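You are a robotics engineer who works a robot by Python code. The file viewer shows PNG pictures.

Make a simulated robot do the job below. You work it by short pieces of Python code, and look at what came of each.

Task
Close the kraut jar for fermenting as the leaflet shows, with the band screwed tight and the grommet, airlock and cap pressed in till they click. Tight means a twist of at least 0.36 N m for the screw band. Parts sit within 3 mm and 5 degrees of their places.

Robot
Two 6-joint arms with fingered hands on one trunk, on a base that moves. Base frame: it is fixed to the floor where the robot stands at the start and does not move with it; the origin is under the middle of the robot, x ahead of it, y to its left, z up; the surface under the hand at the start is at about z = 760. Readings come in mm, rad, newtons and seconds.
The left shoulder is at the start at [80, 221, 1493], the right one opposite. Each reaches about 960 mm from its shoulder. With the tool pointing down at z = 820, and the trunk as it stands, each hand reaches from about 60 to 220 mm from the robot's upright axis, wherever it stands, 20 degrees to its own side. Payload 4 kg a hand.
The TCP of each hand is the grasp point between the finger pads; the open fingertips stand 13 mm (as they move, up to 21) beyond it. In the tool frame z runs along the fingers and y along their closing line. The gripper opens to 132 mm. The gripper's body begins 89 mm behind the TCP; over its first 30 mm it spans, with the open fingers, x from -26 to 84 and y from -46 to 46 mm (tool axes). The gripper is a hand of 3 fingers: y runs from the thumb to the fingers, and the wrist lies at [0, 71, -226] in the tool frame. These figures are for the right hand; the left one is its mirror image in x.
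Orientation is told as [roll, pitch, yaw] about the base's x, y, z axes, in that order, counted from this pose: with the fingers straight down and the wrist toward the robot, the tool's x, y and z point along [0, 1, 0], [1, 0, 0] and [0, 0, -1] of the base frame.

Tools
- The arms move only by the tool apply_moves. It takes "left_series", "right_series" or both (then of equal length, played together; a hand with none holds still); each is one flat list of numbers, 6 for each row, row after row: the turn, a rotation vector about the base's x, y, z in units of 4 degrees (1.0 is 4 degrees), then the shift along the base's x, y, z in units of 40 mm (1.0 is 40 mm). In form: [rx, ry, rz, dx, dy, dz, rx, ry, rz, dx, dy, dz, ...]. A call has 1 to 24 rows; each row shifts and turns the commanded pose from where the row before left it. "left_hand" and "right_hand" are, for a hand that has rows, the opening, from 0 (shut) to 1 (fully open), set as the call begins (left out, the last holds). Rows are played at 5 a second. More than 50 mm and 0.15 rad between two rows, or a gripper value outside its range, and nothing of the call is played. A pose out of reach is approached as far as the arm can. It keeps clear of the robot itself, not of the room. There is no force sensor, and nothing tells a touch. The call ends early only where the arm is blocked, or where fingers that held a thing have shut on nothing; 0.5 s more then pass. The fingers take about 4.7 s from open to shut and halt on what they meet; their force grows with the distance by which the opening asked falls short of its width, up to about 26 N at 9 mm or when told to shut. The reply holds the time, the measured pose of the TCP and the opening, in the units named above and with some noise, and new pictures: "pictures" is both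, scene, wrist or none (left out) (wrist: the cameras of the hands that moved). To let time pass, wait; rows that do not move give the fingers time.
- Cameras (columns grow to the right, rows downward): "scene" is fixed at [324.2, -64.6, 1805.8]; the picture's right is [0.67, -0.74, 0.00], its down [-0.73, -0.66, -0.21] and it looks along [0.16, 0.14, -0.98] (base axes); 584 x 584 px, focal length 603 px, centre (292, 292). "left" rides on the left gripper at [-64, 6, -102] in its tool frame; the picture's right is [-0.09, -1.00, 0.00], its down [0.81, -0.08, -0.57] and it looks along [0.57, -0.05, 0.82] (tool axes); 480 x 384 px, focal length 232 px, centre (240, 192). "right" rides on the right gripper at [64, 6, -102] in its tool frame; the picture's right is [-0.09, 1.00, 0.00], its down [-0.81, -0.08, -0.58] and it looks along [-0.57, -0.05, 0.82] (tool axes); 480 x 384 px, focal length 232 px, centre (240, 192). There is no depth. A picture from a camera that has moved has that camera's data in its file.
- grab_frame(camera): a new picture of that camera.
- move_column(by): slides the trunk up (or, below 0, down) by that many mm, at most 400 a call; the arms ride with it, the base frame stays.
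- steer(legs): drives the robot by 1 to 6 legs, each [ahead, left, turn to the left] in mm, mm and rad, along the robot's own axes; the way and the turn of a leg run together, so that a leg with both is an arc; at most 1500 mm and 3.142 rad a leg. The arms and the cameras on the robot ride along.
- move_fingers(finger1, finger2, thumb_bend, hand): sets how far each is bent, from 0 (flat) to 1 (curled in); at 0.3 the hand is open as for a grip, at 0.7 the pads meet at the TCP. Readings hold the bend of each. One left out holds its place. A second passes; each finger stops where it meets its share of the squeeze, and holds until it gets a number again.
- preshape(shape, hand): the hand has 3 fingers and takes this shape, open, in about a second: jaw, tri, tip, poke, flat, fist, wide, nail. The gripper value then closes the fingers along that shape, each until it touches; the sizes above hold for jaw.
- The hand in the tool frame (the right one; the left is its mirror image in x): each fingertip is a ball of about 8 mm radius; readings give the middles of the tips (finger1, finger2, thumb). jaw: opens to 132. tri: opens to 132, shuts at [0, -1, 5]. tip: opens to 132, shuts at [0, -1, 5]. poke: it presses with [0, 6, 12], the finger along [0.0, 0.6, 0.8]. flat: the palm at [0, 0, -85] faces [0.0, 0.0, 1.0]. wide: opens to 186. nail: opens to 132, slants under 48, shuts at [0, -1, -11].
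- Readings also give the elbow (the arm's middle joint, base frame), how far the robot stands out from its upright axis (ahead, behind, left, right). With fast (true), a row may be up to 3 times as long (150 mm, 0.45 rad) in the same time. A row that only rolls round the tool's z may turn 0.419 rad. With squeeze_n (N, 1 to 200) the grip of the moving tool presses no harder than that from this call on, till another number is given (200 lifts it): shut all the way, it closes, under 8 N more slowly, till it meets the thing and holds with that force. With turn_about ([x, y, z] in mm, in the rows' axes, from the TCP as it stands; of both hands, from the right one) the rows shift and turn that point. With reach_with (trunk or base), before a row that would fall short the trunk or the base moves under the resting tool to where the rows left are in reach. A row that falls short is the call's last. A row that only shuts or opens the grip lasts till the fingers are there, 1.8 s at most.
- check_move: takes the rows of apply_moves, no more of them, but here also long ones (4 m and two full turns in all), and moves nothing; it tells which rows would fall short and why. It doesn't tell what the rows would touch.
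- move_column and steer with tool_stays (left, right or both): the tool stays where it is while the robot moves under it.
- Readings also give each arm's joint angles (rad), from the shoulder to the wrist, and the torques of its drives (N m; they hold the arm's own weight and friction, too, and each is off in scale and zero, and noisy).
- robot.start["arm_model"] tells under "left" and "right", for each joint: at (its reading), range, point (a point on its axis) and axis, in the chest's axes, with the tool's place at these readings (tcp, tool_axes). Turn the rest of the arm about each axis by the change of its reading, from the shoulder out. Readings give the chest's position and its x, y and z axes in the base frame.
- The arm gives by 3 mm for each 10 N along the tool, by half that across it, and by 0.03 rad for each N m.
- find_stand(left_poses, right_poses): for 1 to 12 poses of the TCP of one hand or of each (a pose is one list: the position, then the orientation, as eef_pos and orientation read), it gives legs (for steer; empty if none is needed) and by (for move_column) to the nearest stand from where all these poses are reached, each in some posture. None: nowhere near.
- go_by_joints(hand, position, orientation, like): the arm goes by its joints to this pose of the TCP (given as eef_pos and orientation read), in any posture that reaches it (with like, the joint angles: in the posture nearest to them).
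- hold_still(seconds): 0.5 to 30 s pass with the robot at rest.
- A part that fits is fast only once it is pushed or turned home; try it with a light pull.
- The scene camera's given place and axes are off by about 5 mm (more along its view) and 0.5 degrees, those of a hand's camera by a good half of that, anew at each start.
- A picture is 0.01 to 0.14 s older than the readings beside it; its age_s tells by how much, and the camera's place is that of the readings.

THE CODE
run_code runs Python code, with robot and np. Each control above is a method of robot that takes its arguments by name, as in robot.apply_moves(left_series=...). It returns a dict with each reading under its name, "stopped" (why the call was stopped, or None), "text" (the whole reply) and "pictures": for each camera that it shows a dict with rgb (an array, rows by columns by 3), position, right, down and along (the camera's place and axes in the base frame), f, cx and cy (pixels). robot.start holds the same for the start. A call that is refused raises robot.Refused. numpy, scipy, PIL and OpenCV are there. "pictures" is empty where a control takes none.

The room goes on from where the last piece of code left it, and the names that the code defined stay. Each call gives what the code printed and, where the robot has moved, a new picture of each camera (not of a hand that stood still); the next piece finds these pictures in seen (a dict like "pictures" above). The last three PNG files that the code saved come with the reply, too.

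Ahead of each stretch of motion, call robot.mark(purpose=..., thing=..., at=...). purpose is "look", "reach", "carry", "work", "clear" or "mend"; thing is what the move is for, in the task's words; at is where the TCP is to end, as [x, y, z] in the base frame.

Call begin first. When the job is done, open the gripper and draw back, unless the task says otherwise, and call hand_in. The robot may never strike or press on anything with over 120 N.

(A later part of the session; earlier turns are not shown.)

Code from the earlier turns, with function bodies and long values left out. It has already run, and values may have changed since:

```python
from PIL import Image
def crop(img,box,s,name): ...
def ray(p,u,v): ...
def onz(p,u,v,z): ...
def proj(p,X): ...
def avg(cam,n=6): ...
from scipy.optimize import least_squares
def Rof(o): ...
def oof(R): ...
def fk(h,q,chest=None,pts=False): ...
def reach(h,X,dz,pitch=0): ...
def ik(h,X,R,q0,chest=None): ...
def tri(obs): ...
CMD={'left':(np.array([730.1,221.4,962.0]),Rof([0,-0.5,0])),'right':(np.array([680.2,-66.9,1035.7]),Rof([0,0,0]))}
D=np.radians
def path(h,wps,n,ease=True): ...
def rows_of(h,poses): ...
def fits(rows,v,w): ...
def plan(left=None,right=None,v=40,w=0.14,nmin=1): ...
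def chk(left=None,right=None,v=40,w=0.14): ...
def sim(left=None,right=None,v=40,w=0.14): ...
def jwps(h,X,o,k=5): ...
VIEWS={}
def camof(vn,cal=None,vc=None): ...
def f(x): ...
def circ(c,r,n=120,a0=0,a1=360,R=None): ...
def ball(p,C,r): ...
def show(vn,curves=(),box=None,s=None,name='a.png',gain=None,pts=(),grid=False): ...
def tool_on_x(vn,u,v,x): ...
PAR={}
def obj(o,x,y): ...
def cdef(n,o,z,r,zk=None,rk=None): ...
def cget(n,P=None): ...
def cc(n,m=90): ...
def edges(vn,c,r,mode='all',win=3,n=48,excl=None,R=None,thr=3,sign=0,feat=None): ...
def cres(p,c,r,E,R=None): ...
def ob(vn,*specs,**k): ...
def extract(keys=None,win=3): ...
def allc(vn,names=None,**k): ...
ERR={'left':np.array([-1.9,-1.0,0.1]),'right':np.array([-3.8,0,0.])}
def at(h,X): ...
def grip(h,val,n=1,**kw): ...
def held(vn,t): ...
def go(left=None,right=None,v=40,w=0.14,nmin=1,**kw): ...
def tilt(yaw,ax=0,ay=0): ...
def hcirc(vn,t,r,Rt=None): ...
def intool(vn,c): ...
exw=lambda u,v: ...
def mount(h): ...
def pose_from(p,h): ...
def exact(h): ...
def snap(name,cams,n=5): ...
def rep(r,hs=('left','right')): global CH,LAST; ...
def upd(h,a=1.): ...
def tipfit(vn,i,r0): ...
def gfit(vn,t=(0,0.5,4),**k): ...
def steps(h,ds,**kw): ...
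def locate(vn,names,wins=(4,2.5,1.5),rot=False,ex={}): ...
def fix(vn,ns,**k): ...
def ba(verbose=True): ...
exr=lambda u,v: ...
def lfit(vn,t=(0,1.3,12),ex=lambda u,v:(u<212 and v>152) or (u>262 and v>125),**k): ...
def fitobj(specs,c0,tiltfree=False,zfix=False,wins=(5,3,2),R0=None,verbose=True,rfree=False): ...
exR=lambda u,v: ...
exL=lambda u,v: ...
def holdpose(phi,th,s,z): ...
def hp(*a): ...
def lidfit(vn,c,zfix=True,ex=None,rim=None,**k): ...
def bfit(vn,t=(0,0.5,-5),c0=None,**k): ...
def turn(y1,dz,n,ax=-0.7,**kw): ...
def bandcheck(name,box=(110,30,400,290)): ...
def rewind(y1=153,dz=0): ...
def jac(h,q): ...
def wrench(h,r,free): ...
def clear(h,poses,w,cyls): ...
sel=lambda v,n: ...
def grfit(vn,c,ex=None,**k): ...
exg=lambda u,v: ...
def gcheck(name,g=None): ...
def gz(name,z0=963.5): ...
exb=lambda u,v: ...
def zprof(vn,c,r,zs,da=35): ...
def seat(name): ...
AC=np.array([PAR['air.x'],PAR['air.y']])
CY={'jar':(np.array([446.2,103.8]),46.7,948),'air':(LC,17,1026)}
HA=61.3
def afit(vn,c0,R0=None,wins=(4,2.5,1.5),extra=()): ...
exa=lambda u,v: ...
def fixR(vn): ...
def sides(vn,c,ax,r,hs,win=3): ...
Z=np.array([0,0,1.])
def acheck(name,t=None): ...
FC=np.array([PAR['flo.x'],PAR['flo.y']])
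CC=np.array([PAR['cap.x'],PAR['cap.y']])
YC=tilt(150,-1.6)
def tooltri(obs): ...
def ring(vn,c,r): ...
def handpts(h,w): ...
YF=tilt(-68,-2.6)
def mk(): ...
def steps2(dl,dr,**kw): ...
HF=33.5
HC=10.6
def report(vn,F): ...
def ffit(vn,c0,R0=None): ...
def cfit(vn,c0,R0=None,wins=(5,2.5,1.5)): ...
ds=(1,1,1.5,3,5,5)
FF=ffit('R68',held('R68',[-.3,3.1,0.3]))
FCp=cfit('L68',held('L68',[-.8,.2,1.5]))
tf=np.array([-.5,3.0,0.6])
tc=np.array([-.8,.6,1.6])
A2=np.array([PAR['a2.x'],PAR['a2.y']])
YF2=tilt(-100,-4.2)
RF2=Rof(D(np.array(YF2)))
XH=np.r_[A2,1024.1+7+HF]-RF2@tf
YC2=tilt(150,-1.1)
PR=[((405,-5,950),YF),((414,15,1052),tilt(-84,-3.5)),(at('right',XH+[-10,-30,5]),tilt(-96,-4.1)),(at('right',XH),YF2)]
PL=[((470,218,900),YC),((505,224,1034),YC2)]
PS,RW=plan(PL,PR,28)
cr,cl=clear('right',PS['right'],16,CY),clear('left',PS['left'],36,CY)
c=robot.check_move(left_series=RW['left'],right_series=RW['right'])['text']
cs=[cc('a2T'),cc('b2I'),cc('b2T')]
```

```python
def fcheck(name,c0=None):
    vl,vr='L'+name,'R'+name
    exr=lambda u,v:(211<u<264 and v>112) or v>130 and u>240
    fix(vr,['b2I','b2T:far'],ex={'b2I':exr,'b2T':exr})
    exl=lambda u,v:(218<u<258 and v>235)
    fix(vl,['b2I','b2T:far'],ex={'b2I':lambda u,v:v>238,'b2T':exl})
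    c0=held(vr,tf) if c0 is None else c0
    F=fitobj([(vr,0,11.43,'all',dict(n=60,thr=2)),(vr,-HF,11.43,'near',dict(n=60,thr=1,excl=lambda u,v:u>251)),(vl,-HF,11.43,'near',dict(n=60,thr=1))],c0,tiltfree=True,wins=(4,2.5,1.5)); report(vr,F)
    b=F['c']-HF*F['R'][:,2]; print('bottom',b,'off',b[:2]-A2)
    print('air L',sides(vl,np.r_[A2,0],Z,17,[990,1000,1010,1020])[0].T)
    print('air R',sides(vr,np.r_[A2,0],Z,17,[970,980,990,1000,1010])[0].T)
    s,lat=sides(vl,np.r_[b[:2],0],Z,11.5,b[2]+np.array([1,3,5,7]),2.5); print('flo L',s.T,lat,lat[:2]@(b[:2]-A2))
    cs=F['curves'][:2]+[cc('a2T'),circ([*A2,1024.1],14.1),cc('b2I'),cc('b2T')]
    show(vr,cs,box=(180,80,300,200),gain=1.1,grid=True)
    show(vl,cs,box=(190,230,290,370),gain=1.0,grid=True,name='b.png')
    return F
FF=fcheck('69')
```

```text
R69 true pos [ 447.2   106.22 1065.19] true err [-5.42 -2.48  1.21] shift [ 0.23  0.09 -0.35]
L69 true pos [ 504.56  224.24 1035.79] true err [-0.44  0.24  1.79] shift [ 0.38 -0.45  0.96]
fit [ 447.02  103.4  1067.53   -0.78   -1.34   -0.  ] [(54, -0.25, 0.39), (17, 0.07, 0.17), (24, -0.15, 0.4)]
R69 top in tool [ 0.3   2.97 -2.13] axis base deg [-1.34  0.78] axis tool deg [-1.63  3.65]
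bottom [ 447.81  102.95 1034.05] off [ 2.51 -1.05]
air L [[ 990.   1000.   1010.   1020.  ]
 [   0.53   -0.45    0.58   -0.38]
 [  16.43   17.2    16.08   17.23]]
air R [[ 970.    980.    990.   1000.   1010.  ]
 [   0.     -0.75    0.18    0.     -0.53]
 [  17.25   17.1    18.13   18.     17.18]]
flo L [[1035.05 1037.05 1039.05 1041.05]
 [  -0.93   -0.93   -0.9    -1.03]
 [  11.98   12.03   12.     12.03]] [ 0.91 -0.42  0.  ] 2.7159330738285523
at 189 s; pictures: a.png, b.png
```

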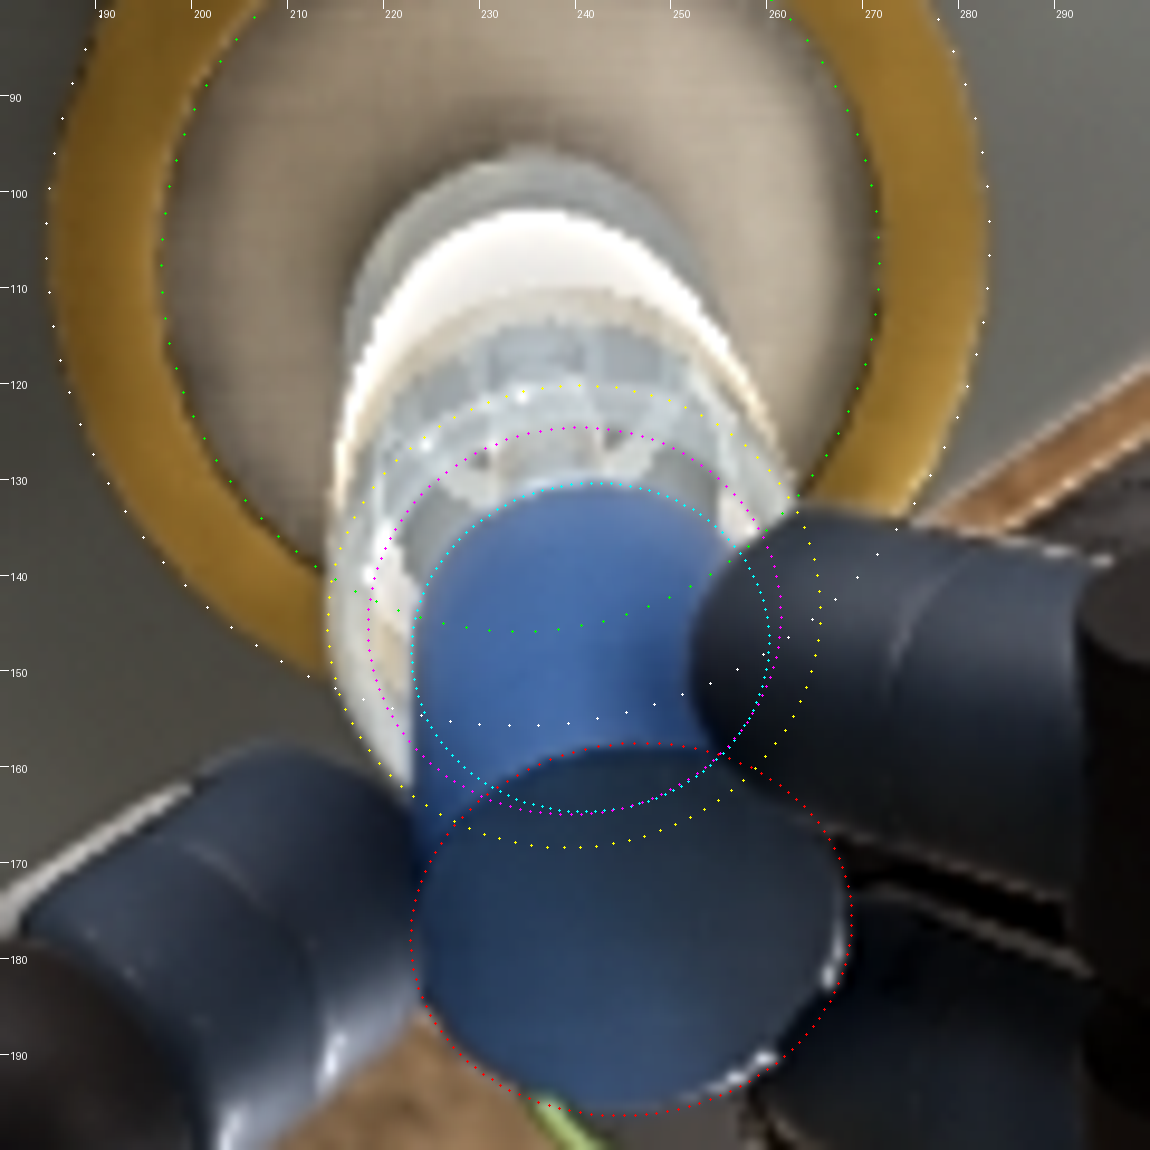

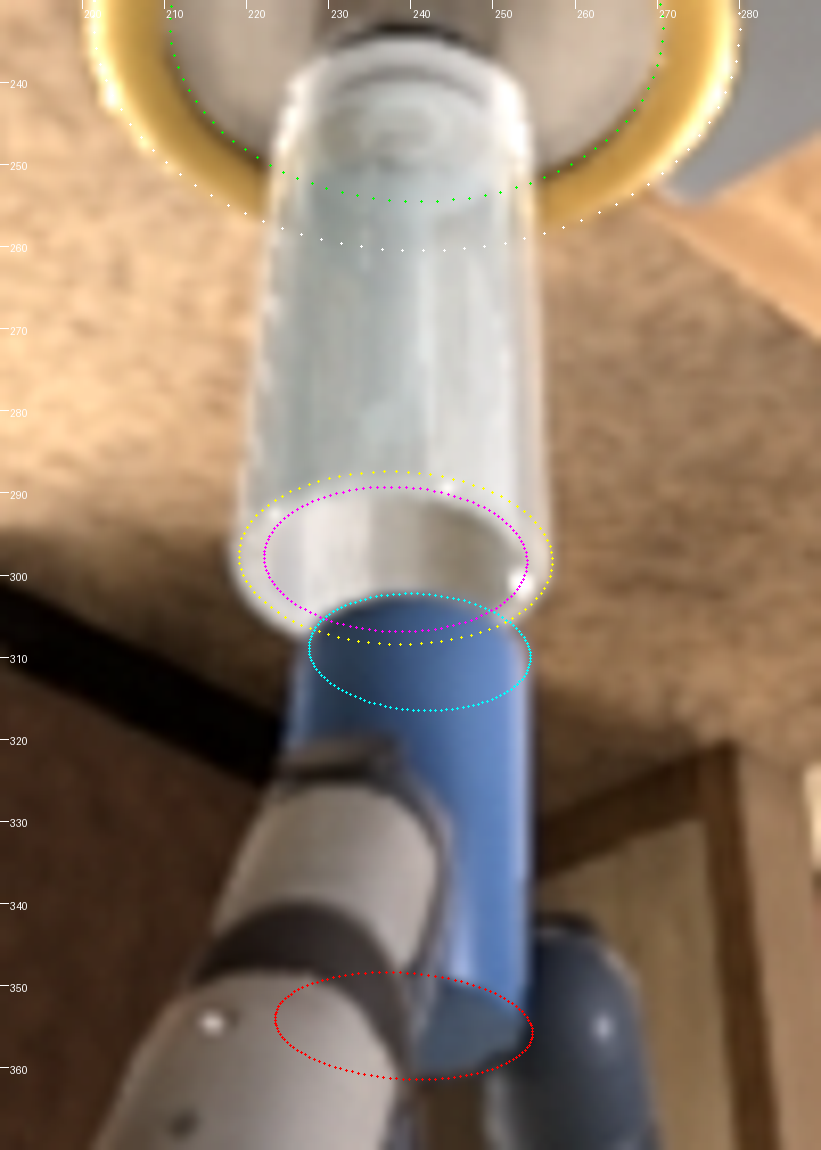

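```python
r=steps('right',[(-1.6,.5,-2.5),(-.3,0,-3),(0,0,-4),(0,0,-4.5),(0,0,-4.5),(0,0,-3.5),(0,0,-2.5)])
snap('70',['left','right'])
tf=np.array([-.2,3.0,-0.8])
try: FF=fcheck('70')
except Exception as e: print(e)
```

```text
t 191.0 stopped None chest [2.5, 1.8, 1493.7]
right pos [ 446.66  110.2  1042.03] err [-4.06  1.    2.55] ori [ -0.26  -4.11 -99.91] w 15.4 
   tips [[12.3, 14.8, 4.5], [-12.2, 17.0, 4.9], [0.0, -15.7, 4.1]] 
   q [-0.658, 0.255, 0.0, 1.822, 0.408, -1.587, 2.513] tau [3.51, 13.77, -0.04, 7.22, 0.4, 0.23, -0.12]
R70 true pos [ 445.57  108.87 1040.99] true err [-5.15 -0.33  1.52] shift [-1.1  -1.32 -1.03]
L70 true pos [ 505.08  224.68 1035.98] true err [0.08 0.68 1.98] shift [-1.45 -0.18  1.94]
fit [ 444.59  106.26 1042.09   -5.27    0.45   -0.  ] [(55, -0.11, 0.42), (12, -0.03, 0.69), (24, -0.08, 0.16)]
R70 top in tool [-0.51  2.82 -0.9 ] axis base deg [0.45 5.26] axis tool deg [-0.72 -1.16]
bottom [ 444.33  103.18 1008.73] off [-0.97 -0.82]
air L [[ 990.   1000.   1010.   1020.  ]
 [   0.95   -0.35    0.83   -0.1 ]
 [  15.75   17.4    15.98   17.15]]
air R [[ 970.    980.    990.   1000.   1010.  ]
 [   0.08   -1.55    0.1     0.4     0.33]
 [  17.18   16.1    18.     18.     17.73]]
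flo L [[1009.73 1011.73 1013.73 1015.73]
 [   0.9     0.9     0.9     0.5 ]
 [  12.4    12.5    12.5    12.9 ]] [ 0.9  -0.44  0.  ] -0.5156894118251816
at 191 s; pictures: scene, right, a.png, b.png
```

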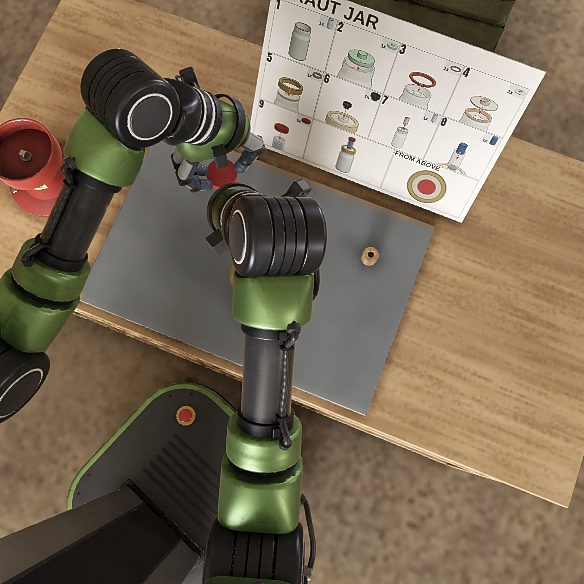

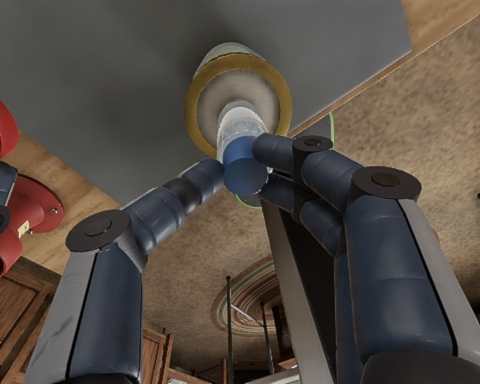

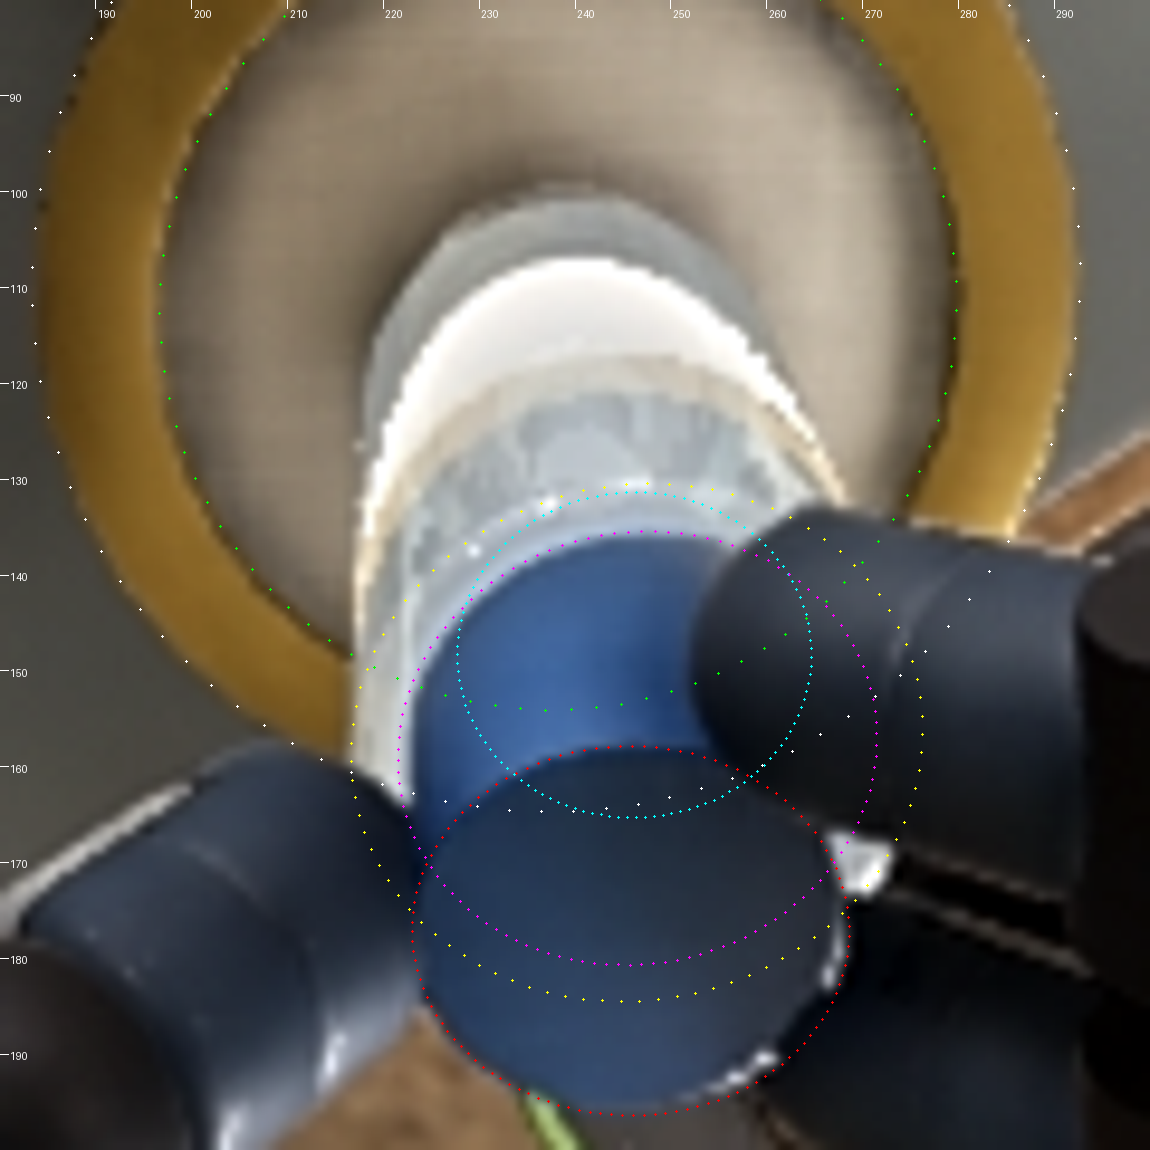

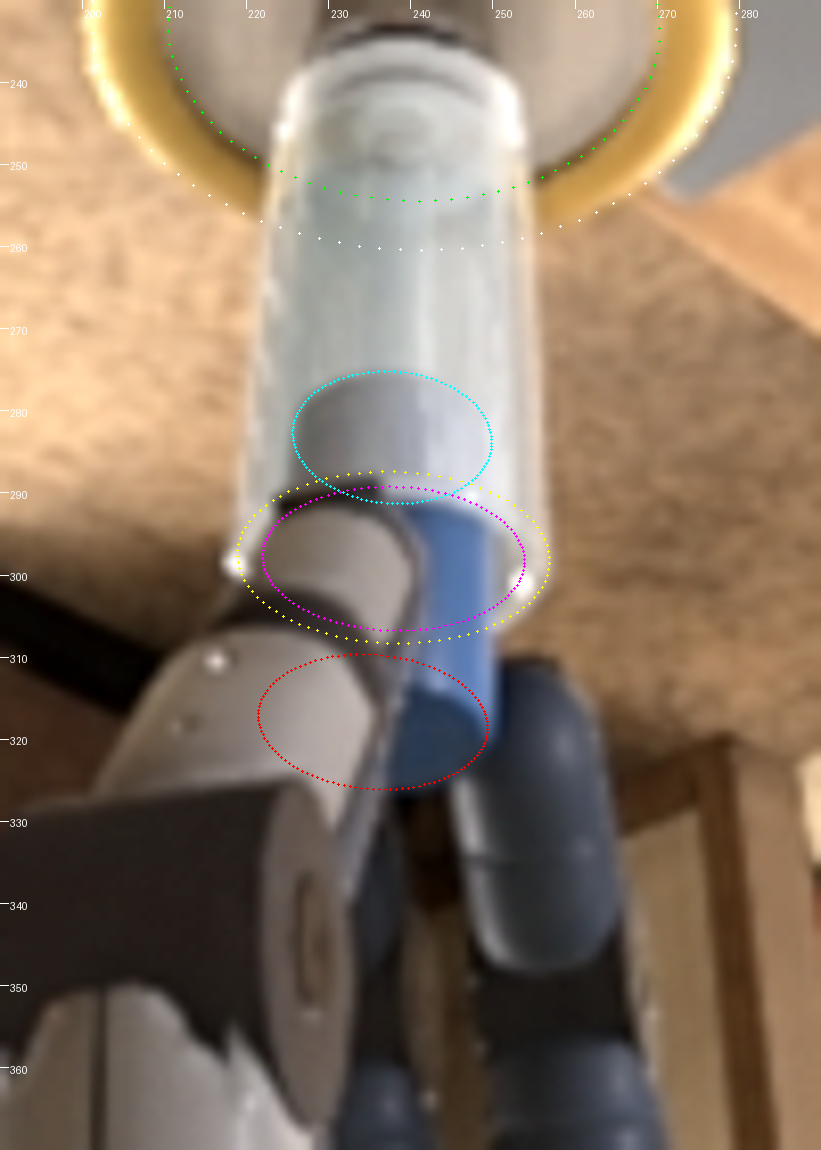

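```python
r=steps('right',[(-.2,-1.8,-2)])
robot.mark(purpose='clear',thing='float',at=[445,107,1039])
r=grip('right',0.25)
snap('71',['left','right'])
vl,vr='L71','R71'
exr=lambda u,v:(211<u<274 and v>112) or v>130 and u>240
fix(vr,['b2I','b2T:far','a2T:far'],ex={'b2I':exr,'b2T':exr})
exl=lambda u,v:(218<u<258 and v>235)
fix(vl,['b2I','b2T:far'],ex={'b2I':lambda u,v:v>238,'b2T':exl})
cs=[circ([*A2,1001],11.43),circ([*A2,967.5],11.43),cc('a2T')]
show(vr,cs,box=(180,80,300,200),gain=1.1,grid=True)
show(vl,cs,box=(190,220,290,340),gain=1.3,grid=True,name='b.png')
```

```text
t 191.4 stopped None chest [2.5, 1.7, 1493.7]
right pos [ 445.53  106.35 1039.28] err [-4.99 -1.05  1.8 ] ori [ -0.22  -4.12 -99.91] w 15.4 
   tips [[12.3, 14.8, 4.5], [-12.2, 17.0, 4.9], [0.0, -15.7, 4.1]] 
   q [-0.654, 0.253, 0.0, 1.822, 0.41, -1.583, 2.508] tau [2.77, 13.43, -0.53, 6.49, 0.46, 0.38, -0.08]
t 192.6 stopped None chest [2.4, 1.7, 1493.7]
right pos [ 445.51  106.16 1038.99] err [-5.   -1.25  1.51] ori [ -0.22  -4.13 -99.92] w 32.1 
   tips [[12.1, 23.9, 5.4], [-11.6, 24.9, 5.4], [-0.6, -25.5, 3.5]] 
   q [-0.654, 0.251, 0.0, 1.822, 0.41, -1.583, 2.508] tau [2.92, 14.27, -0.6, 6.53, 0.42, 0.19, -0.02]
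R71 true pos [ 445.9   107.42 1038.72] true err [-4.62  0.01  1.24] shift [ 0.38  1.26 -0.27]
L71 true pos [ 505.05  224.64 1035.99] true err [0.05 0.64 1.99] shift [-1.58 -0.22  1.94]
at 193 s; pictures: scene, right, a.png, b.png
```

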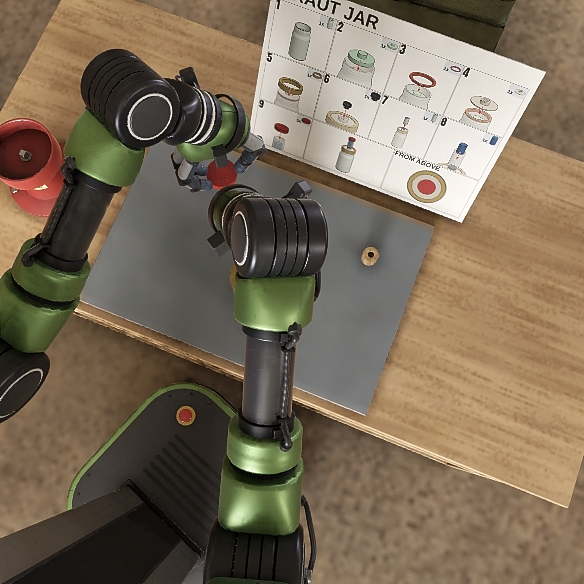

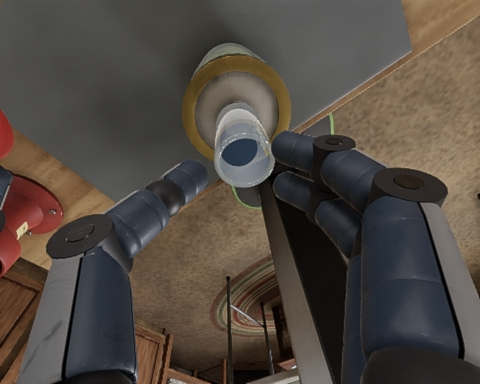

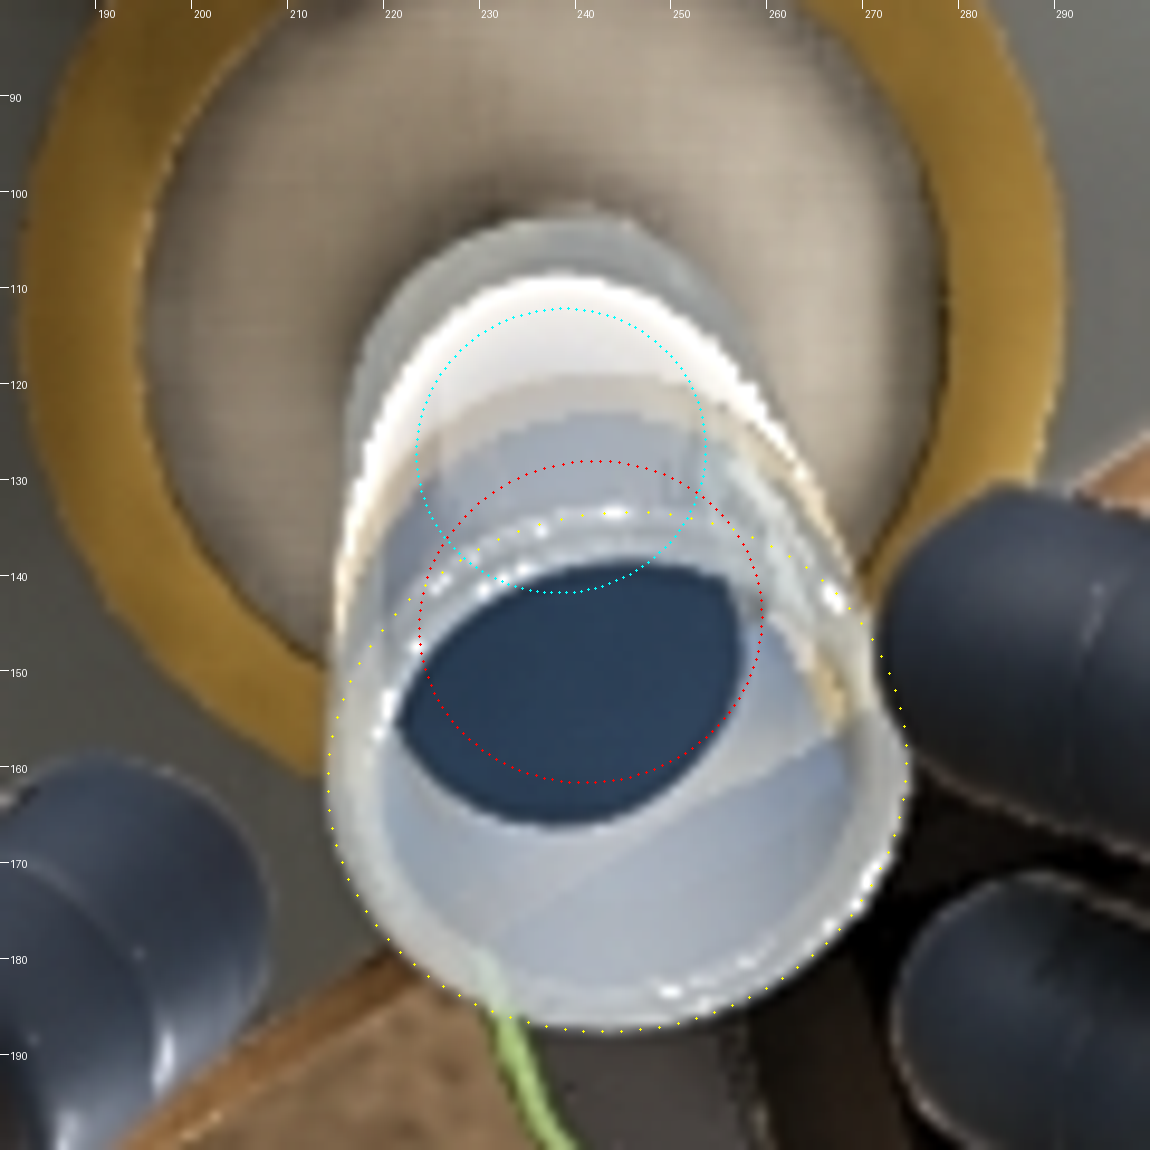

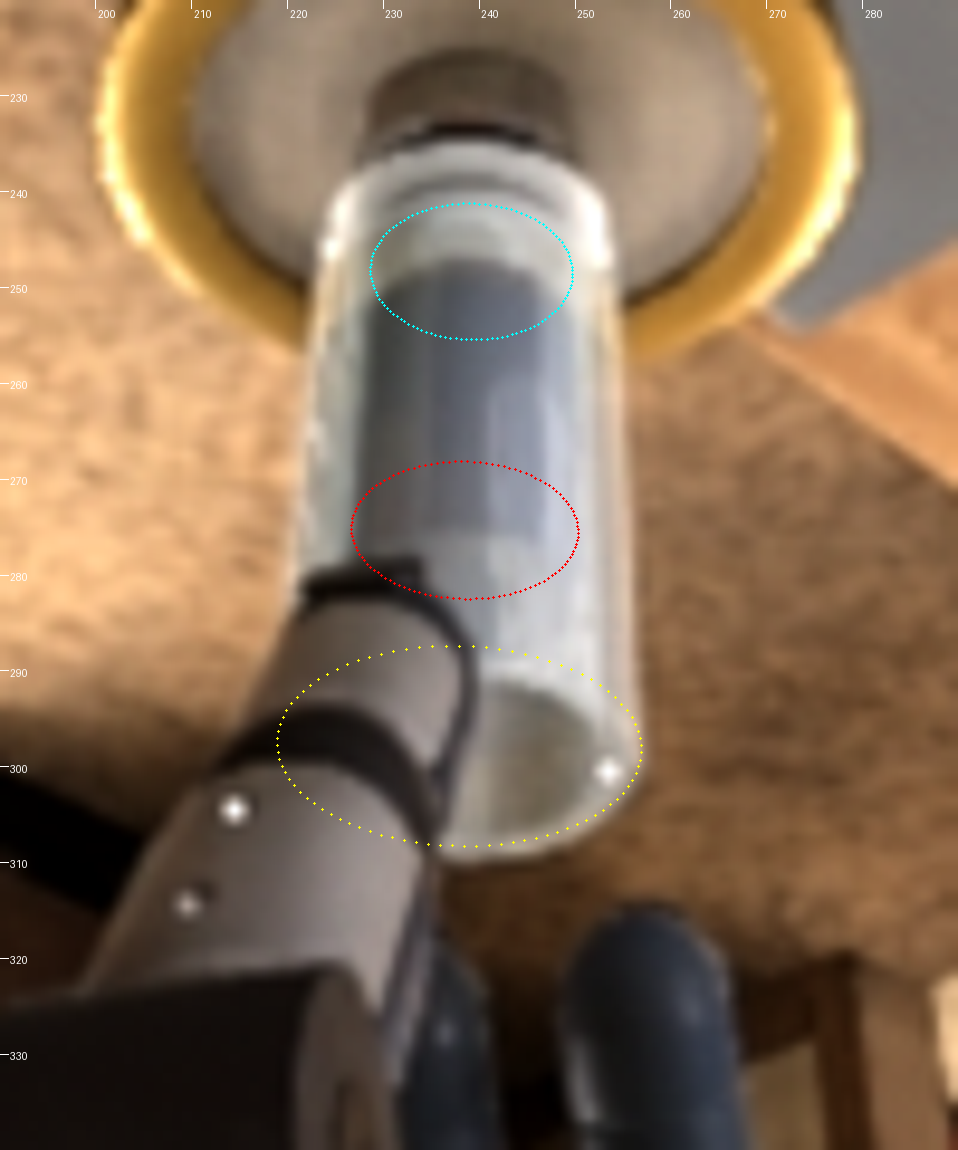

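```python
for vn,uv in (('R54',(243.3,144)),('R55',(243.5,199.2))):
    s=least_squares(lambda z:proj(camof(vn),np.r_[AC,z[0]]).ravel()-uv,[840.]); print(vn,'tube top under the rim',856.05-s.x,s.fun)
FA=fitobj([('R71',0,16.8,'far',dict(n=72,thr=1.5)),('R71',-HA,16.8,'near',dict(n=72,thr=1.5)),('L71',-HA,16.8,'near',dict(n=72,thr=1.5)),('L71',0,16.8,'far',dict(n=72,thr=1.5,excl=lambda u,v:u<237))],np.r_[A2,1024.1],tiltfree=True,wins=(2.5,1.5))
FF=fitobj([('R71',0,11.43,'far',dict(n=72,thr=1.5,excl=lambda u,v:u<223)),('L71',-HF,11.43,'near',dict(n=72,thr=1)),('L71',0,11.43,'near',dict(n=72,thr=.5,win=1.5,excl=lambda u,v:u<234 or u>245))],np.r_[A2+[0,1.5],1008.5],tiltfree=True,wins=(3,2,1.5))
b=FF['c']-HF*FF['R'][:,2]; print('top off',FF['c']-FA['c'],'bottom',b-FA['c'])
print(sides('L71',np.r_[A2,0],Z,11.5,[978,982,986,990,995,1000],2)[0].T)
cs=FF['curves'][:2]+FA['curves'][:2]
show('R71',cs,box=(200,90,290,195),gain=1.6,grid=True)
show('L71',cs,box=(200,220,280,320),gain=1.3,grid=True,name='b.png')
p=VIEWS['R71']['rgb'].astype(float); bl=(p[...,2]-p[...,0])[95:190,205:285]
Image.fromarray(np.clip((bl+15)*6,0,255).astype(np.uint8)).resize((880,1045),Image.BICUBIC).save('c.png')
```

```text
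R54 tube top under the rim [17.35] [-0.02  0.  ]
R55 tube top under the rim [18.38] [ 0.46 -0.02]
fit [ 445.73  103.72 1024.82    0.4     0.14   -0.  ] [(38, -0.02, 0.23), (24, 0.08, 0.33), (28, -0.02, 0.34), (18, 0.27, 0.59)]
fit [ 448.63  105.86 1011.25    0.95    4.95   -0.  ] [(32, -0.01, 0.12), (29, -0.02, 0.2), (11, -0.2, 0.7)]
top off [  2.9    2.14 -13.56] bottom [  0.01   2.7  -46.93]
[[ 978.    982.    986.    990.    995.   1000.  ]
 [  -0.1     0.      0.88    0.73    0.75    0.88]
 [  11.4    11.35   12.23   12.38   12.2    12.13]]
at 193 s; pictures: a.png, b.png, c.png
```

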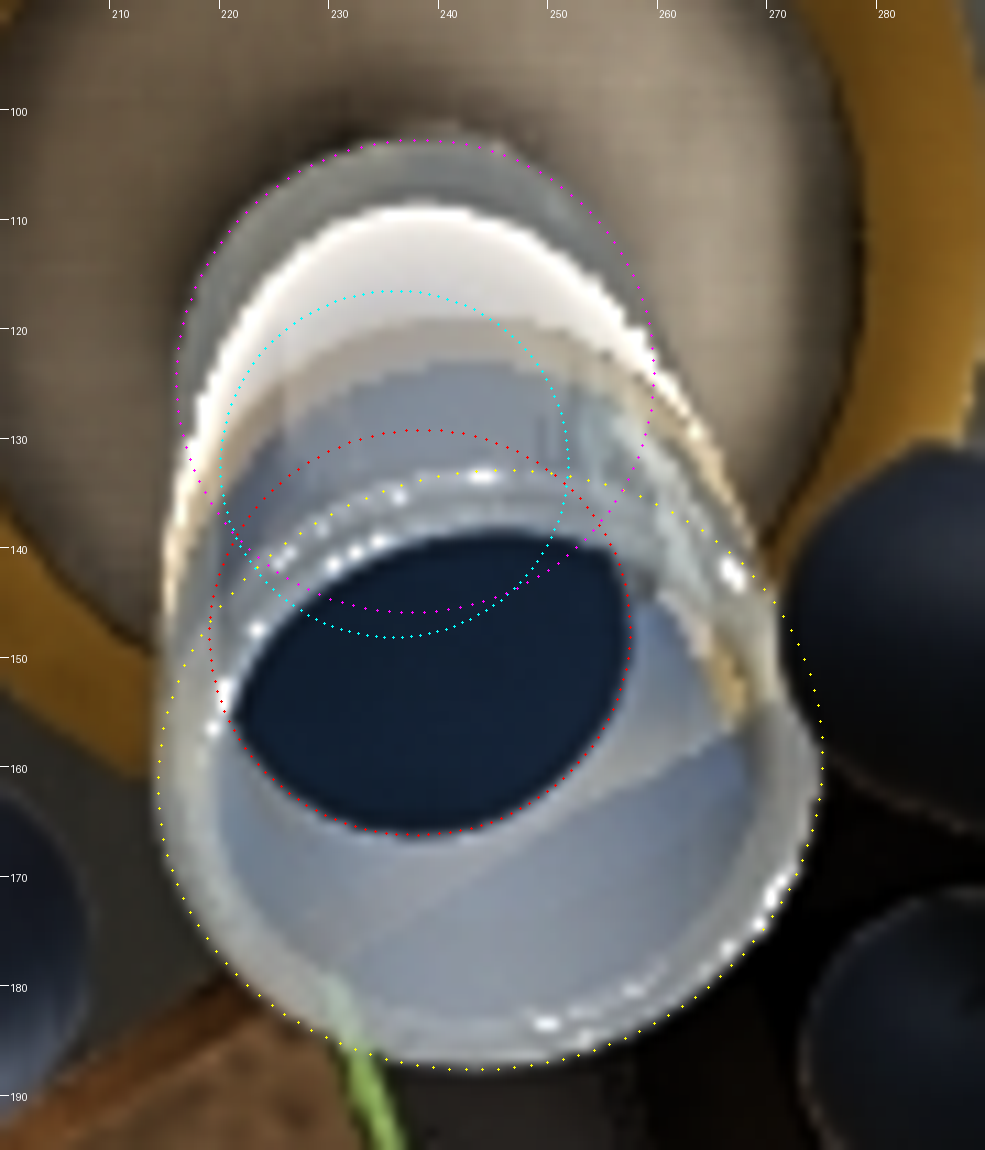

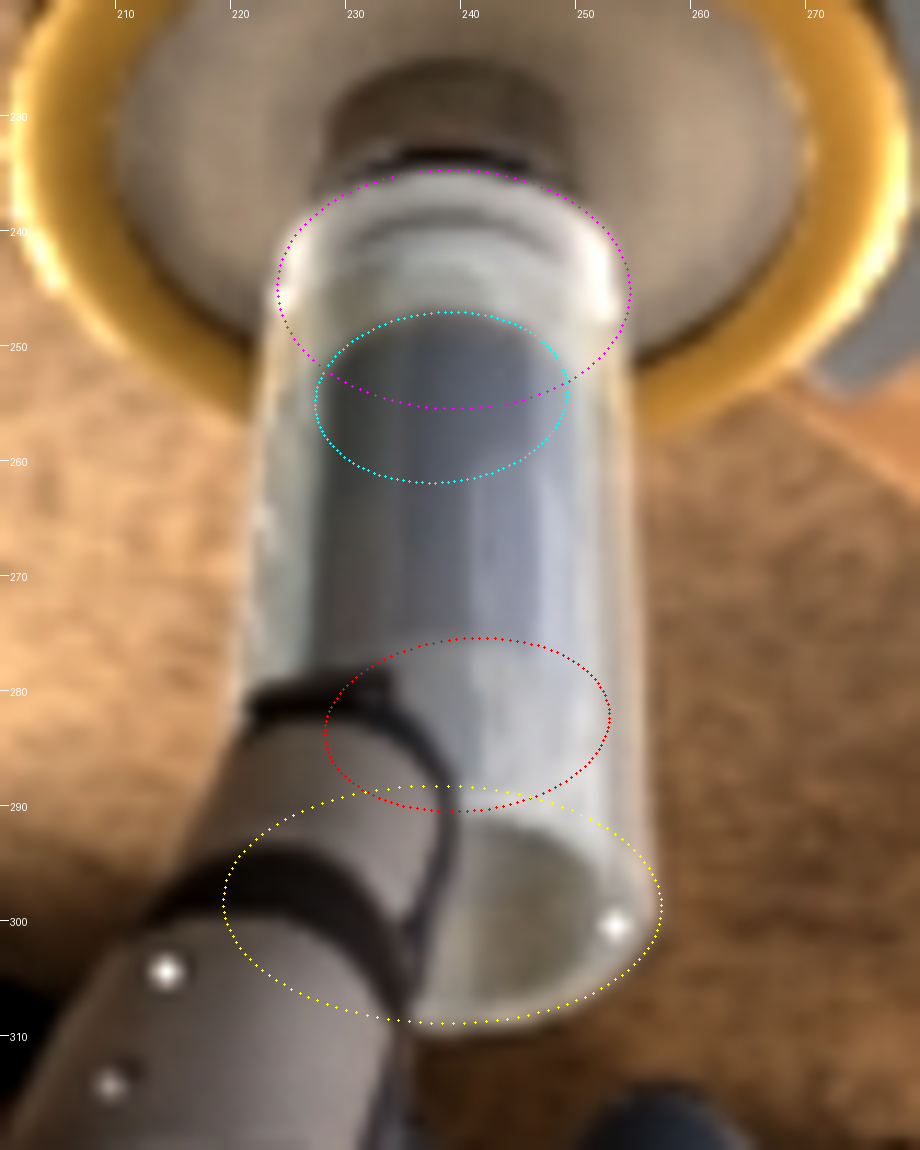

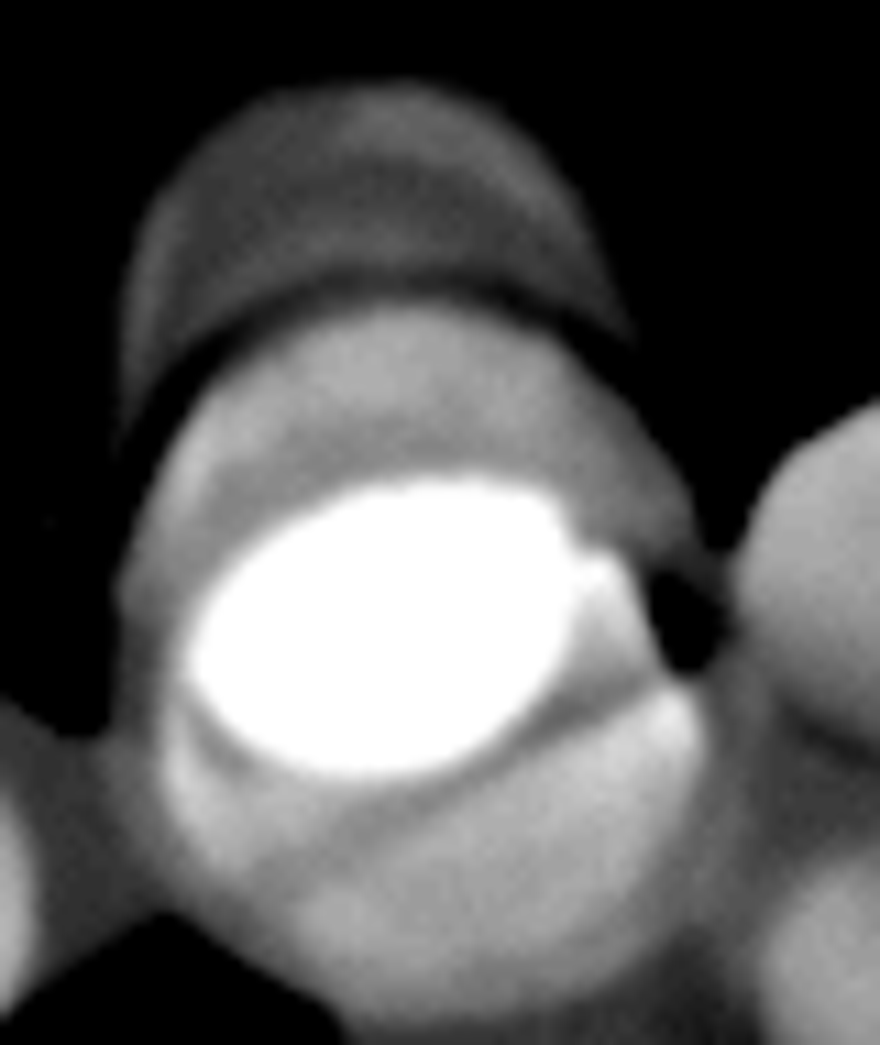

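```python
for vn,c in (('R55',np.r_[AC,856.05]),('R54',np.r_[AC,856.05]),('R71',np.r_[A2,1024.3])):
    Fo=fitobj([(vn,0,16.8,'far',dict(n=72,thr=1.5))],c,zfix=True,rfree=True,wins=(2,1.5),verbose=False)
    Fi=fitobj([(vn,0,13.7,'all',dict(n=72,thr=.7))],c,zfix=True,rfree=True,wins=(2,1.5),verbose=False)
    print(vn,'outer',16.8+Fo['dr'],Fo['c'],'inner',13.7+Fi['dr'],Fi['c'])
for vn in ('R65','R66'):
    Fo=fitobj([(vn,0,11.43,'all',dict(n=72,thr=1.5))],np.r_[FC,804.3],zfix=True,rfree=True,wins=(2,1.5),verbose=False); print('float r',11.43+Fo['dr'])
FF=fitobj([('R71',0,11.43,'far',dict(n=72,thr=1.5,excl=lambda u,v:u<223)),('L71',-HF,11.43,'near',dict(n=72,thr=1))],np.r_[A2+[0,1.5],1008.5],wins=(3,2,1.5))
print('top off',FF['c']-FA['c'])
print(sides('L71',np.r_[FF['c'][:2],0],Z,11.4,[979,982,986,990,995,1000],1.2)[0].T)
cs=FF['curves'][:2]+FA['curves'][:2]
show('R71',cs+Fi['curves'],box=(200,90,290,195),gain=1.6,grid=True)
show('L71',cs,box=(200,220,280,320),gain=1.3,grid=True,name='b.png')
```

```text
R55 outer 16.75980433798534 [625.14  18.22 856.05] inner 13.90534542406566 [625.49  18.08 856.05]
R54 outer 16.791713454976097 [624.75  18.19 856.05] inner 13.95647471157638 [625.08  18.03 856.05]
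R71 outer 16.919406583981115 [ 445.54  103.77 1024.3 ] inner 13.789914564101384 [ 445.65  103.82 1024.3 ]
float r 11.462042039365663
float r 11.507362082418723
fit [ 448.03  105.98 1011.      0.      0.     -0.  ] [(32, -0.09, 0.15), (23, -0.07, 0.65)]
top off [  2.29   2.26 -13.81]
[[ 979.    982.    986.    990.    995.   1000.  ]
 [  -0.28   -0.18   -0.25   -0.33   -0.3    -0.4 ]
 [  11.73   11.83   11.85   11.83   11.75   11.75]]
at 193 s; pictures: a.png, b.png
```

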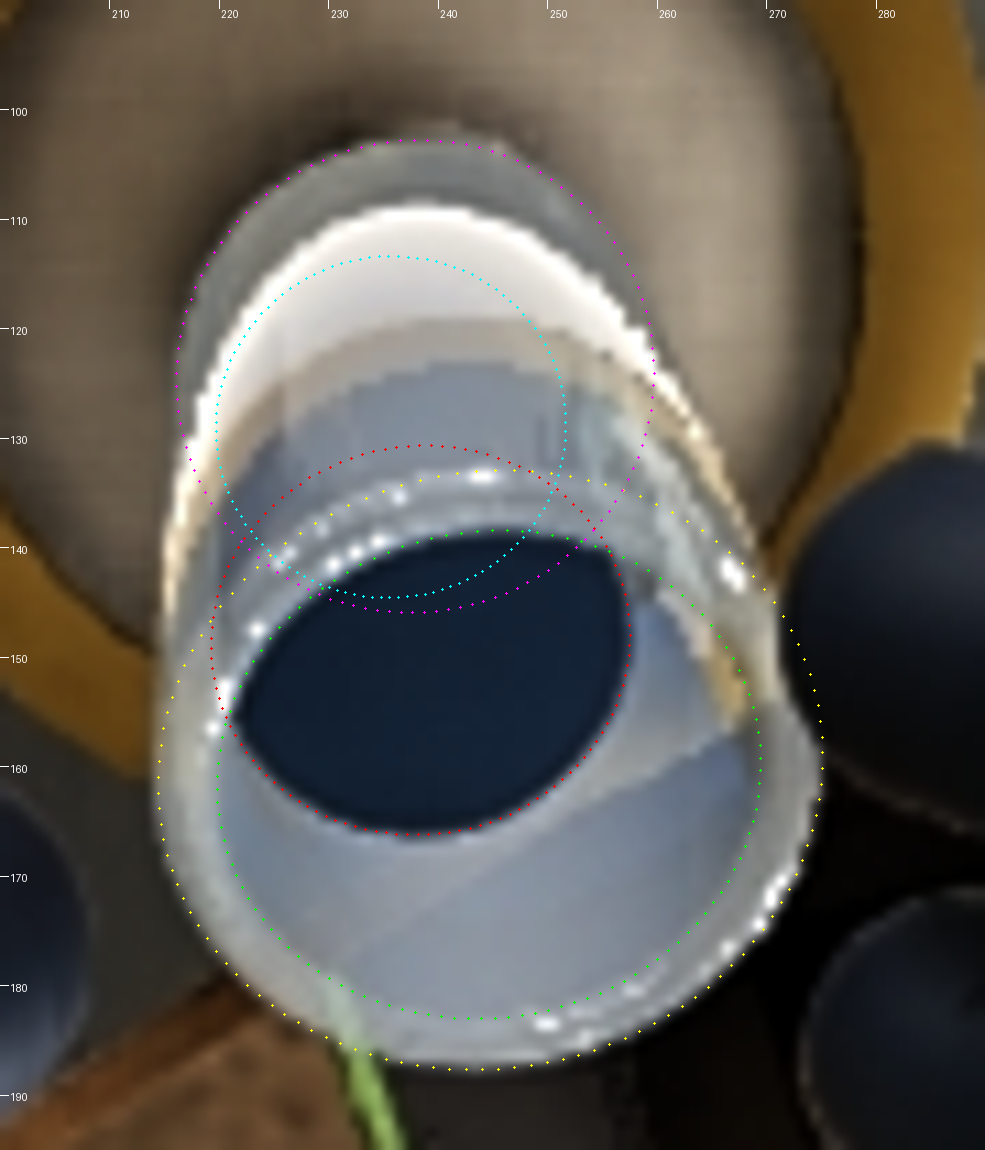

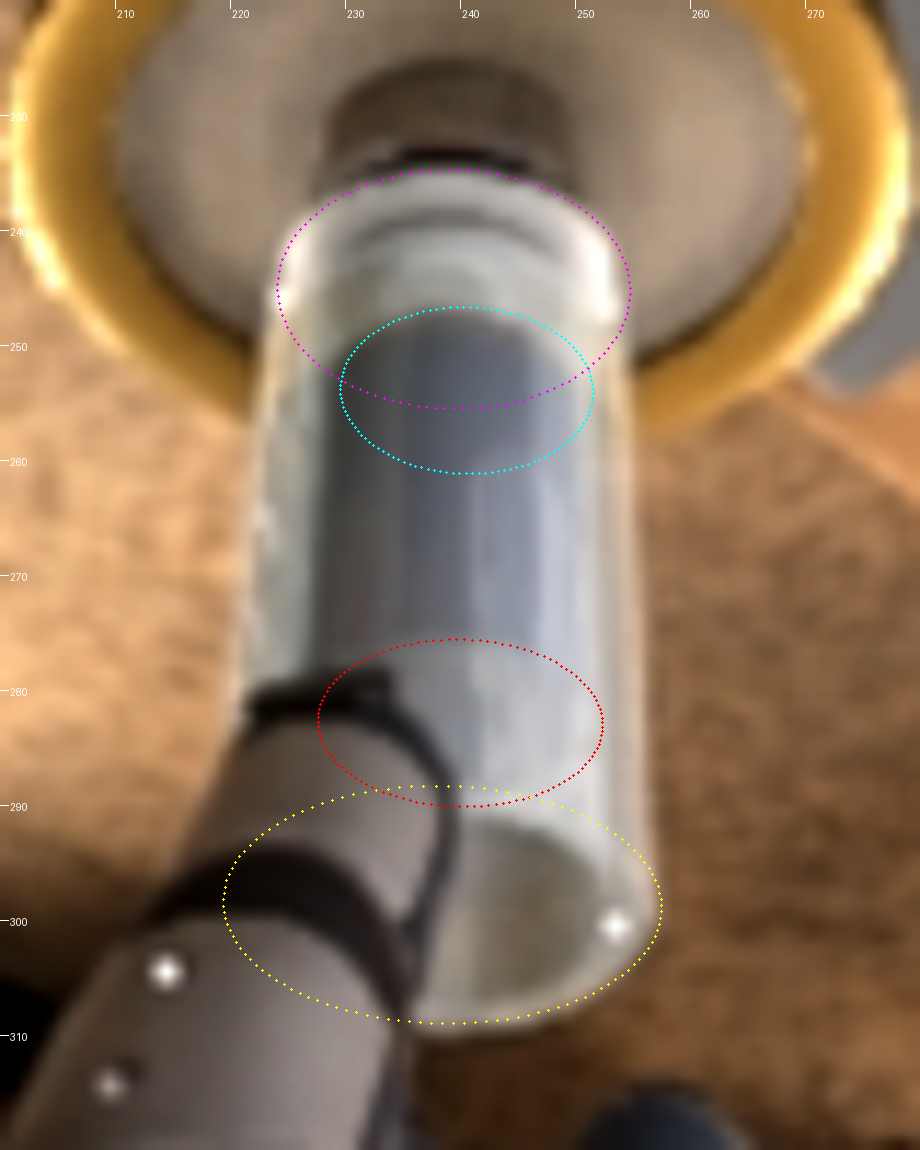

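```python
PAR['a2T.z']=1024.3; PAR['a2.x']=445.4; PAR['a2.y']=103.9; A2=np.array([445.4,103.9])
RC2=Rof(D(np.array(YC2))); ERR['left']=np.array([0.3,1.2,2.0])
XH=np.r_[A2,1024.3+6+HC]-RC2@tc; print(XH)
X0=CMD['right'][0]
pr=path('right',[(X0+[20,-10,10],tilt(-102,-3.5)),((603,55,1030),(0,0,-108))],7)
pl=path('left',[((475,164,1046),YC2),(at('left',XH),YC2)],8)
PSr=pr+[pr[-1]]*4; PSl=[CMD['left']]*3+pl
Hr,Hl=handpts('right',60),handpts('left',35)
dm=[]
for (Xr,Rr),(Xl,Rl) in zip(PSr,PSl):
    a=Xr+[-5,0,0]+Hr[:,:3]@Rr.T; b=Xl+Hl[:,:3]@Rl.T
    dm.append(int((np.linalg.norm(a[:,None]-b[None],axis=2)-Hr[:,3][:,None]-Hl[:,3][None]).min()))
print(dm, clear('right',PSr,40,CY)['air'], clear('left',PSl,35,CY)['air'])
rl,rr=rows_of('left',PSl),rows_of('right',PSr)
c=robot.check_move(left_series=rl,right_series=rr)['text']; print(c)
assert c.startswith('every row') and min(dm)>=20
robot.mark(purpose='carry',thing='cap',at=[float(v) for v in XH-[0,0,13]])
r=robot.apply_moves(left_series=rl,right_series=rr,right_hand=0.5)
CMD['left']=PSl[-1]; CMD['right']=PSr[-1]; rep(r)
snap('72',['scene','left','right'])
cs=[cc('a2T'),cc('b2I'),cc('b2T')]
show('R72',cs,gain=.9,grid=True)
show('L72',cs,gain=.9,grid=True,name='b.png')
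```

```text
[ 445.55  102.89 1042.49]
[28, 34, 38, 31, 36, 55, 69, 63, 60, 61, 62] [9, 21, 41, 65, 91, 116, 129, 129, 129, 129, 129] [100, 100, 100, 91, 75, 56, 38, 22, 9, 5, 4]
every row is in reach
left fingertips at the last pose, as now bent (base frame): [[431.0, 124.0, 1038.0], [418.0, 104.0, 1038.0], [468.0, 88.0, 1038.0]]
right fingertips at the last pose, as now bent (base frame): [[602.0, 26.0, 1026.0], [579.0, 33.0, 1025.0], [606.0, 78.0, 1027.0]]
t 195.3 stopped None chest [2.7, 1.2, 1493.7]
left pos [ 445.55  102.87 1041.82] err [0.3  1.18 1.33] ori [  0.01  -1.07 150.16] w 35.0 
   tips [[-12.4, 23.7, 5.4], [12.3, 24.5, 4.9], [-0.9, -26.3, 4.5]] 
   q [-0.276, -0.075, 0.0, 2.222, 0.154, -1.48, 2.936] tau [1.13, 1.85, -1.1, 5.44, 0.14, 0.07, 0.13]
right pos [ 599.03   52.42 1031.6 ] err [-3.97 -2.58  1.6 ] ori [  -0.29   -0.27 -108.06] w 66.1 
   tips [[12.2, 41.0, 5.1], [-12.6, 40.4, 5.1], [-0.2, -41.3, 4.9]] 
   q [-0.393, 0.466, 0.0, 1.463, 0.513, -1.452, 2.344] tau [2.7, 17.1, 0.03, 7.55, 0.42, 0.23, -0.1]
at 195 s; pictures: scene, right, left, a.png, b.png
```

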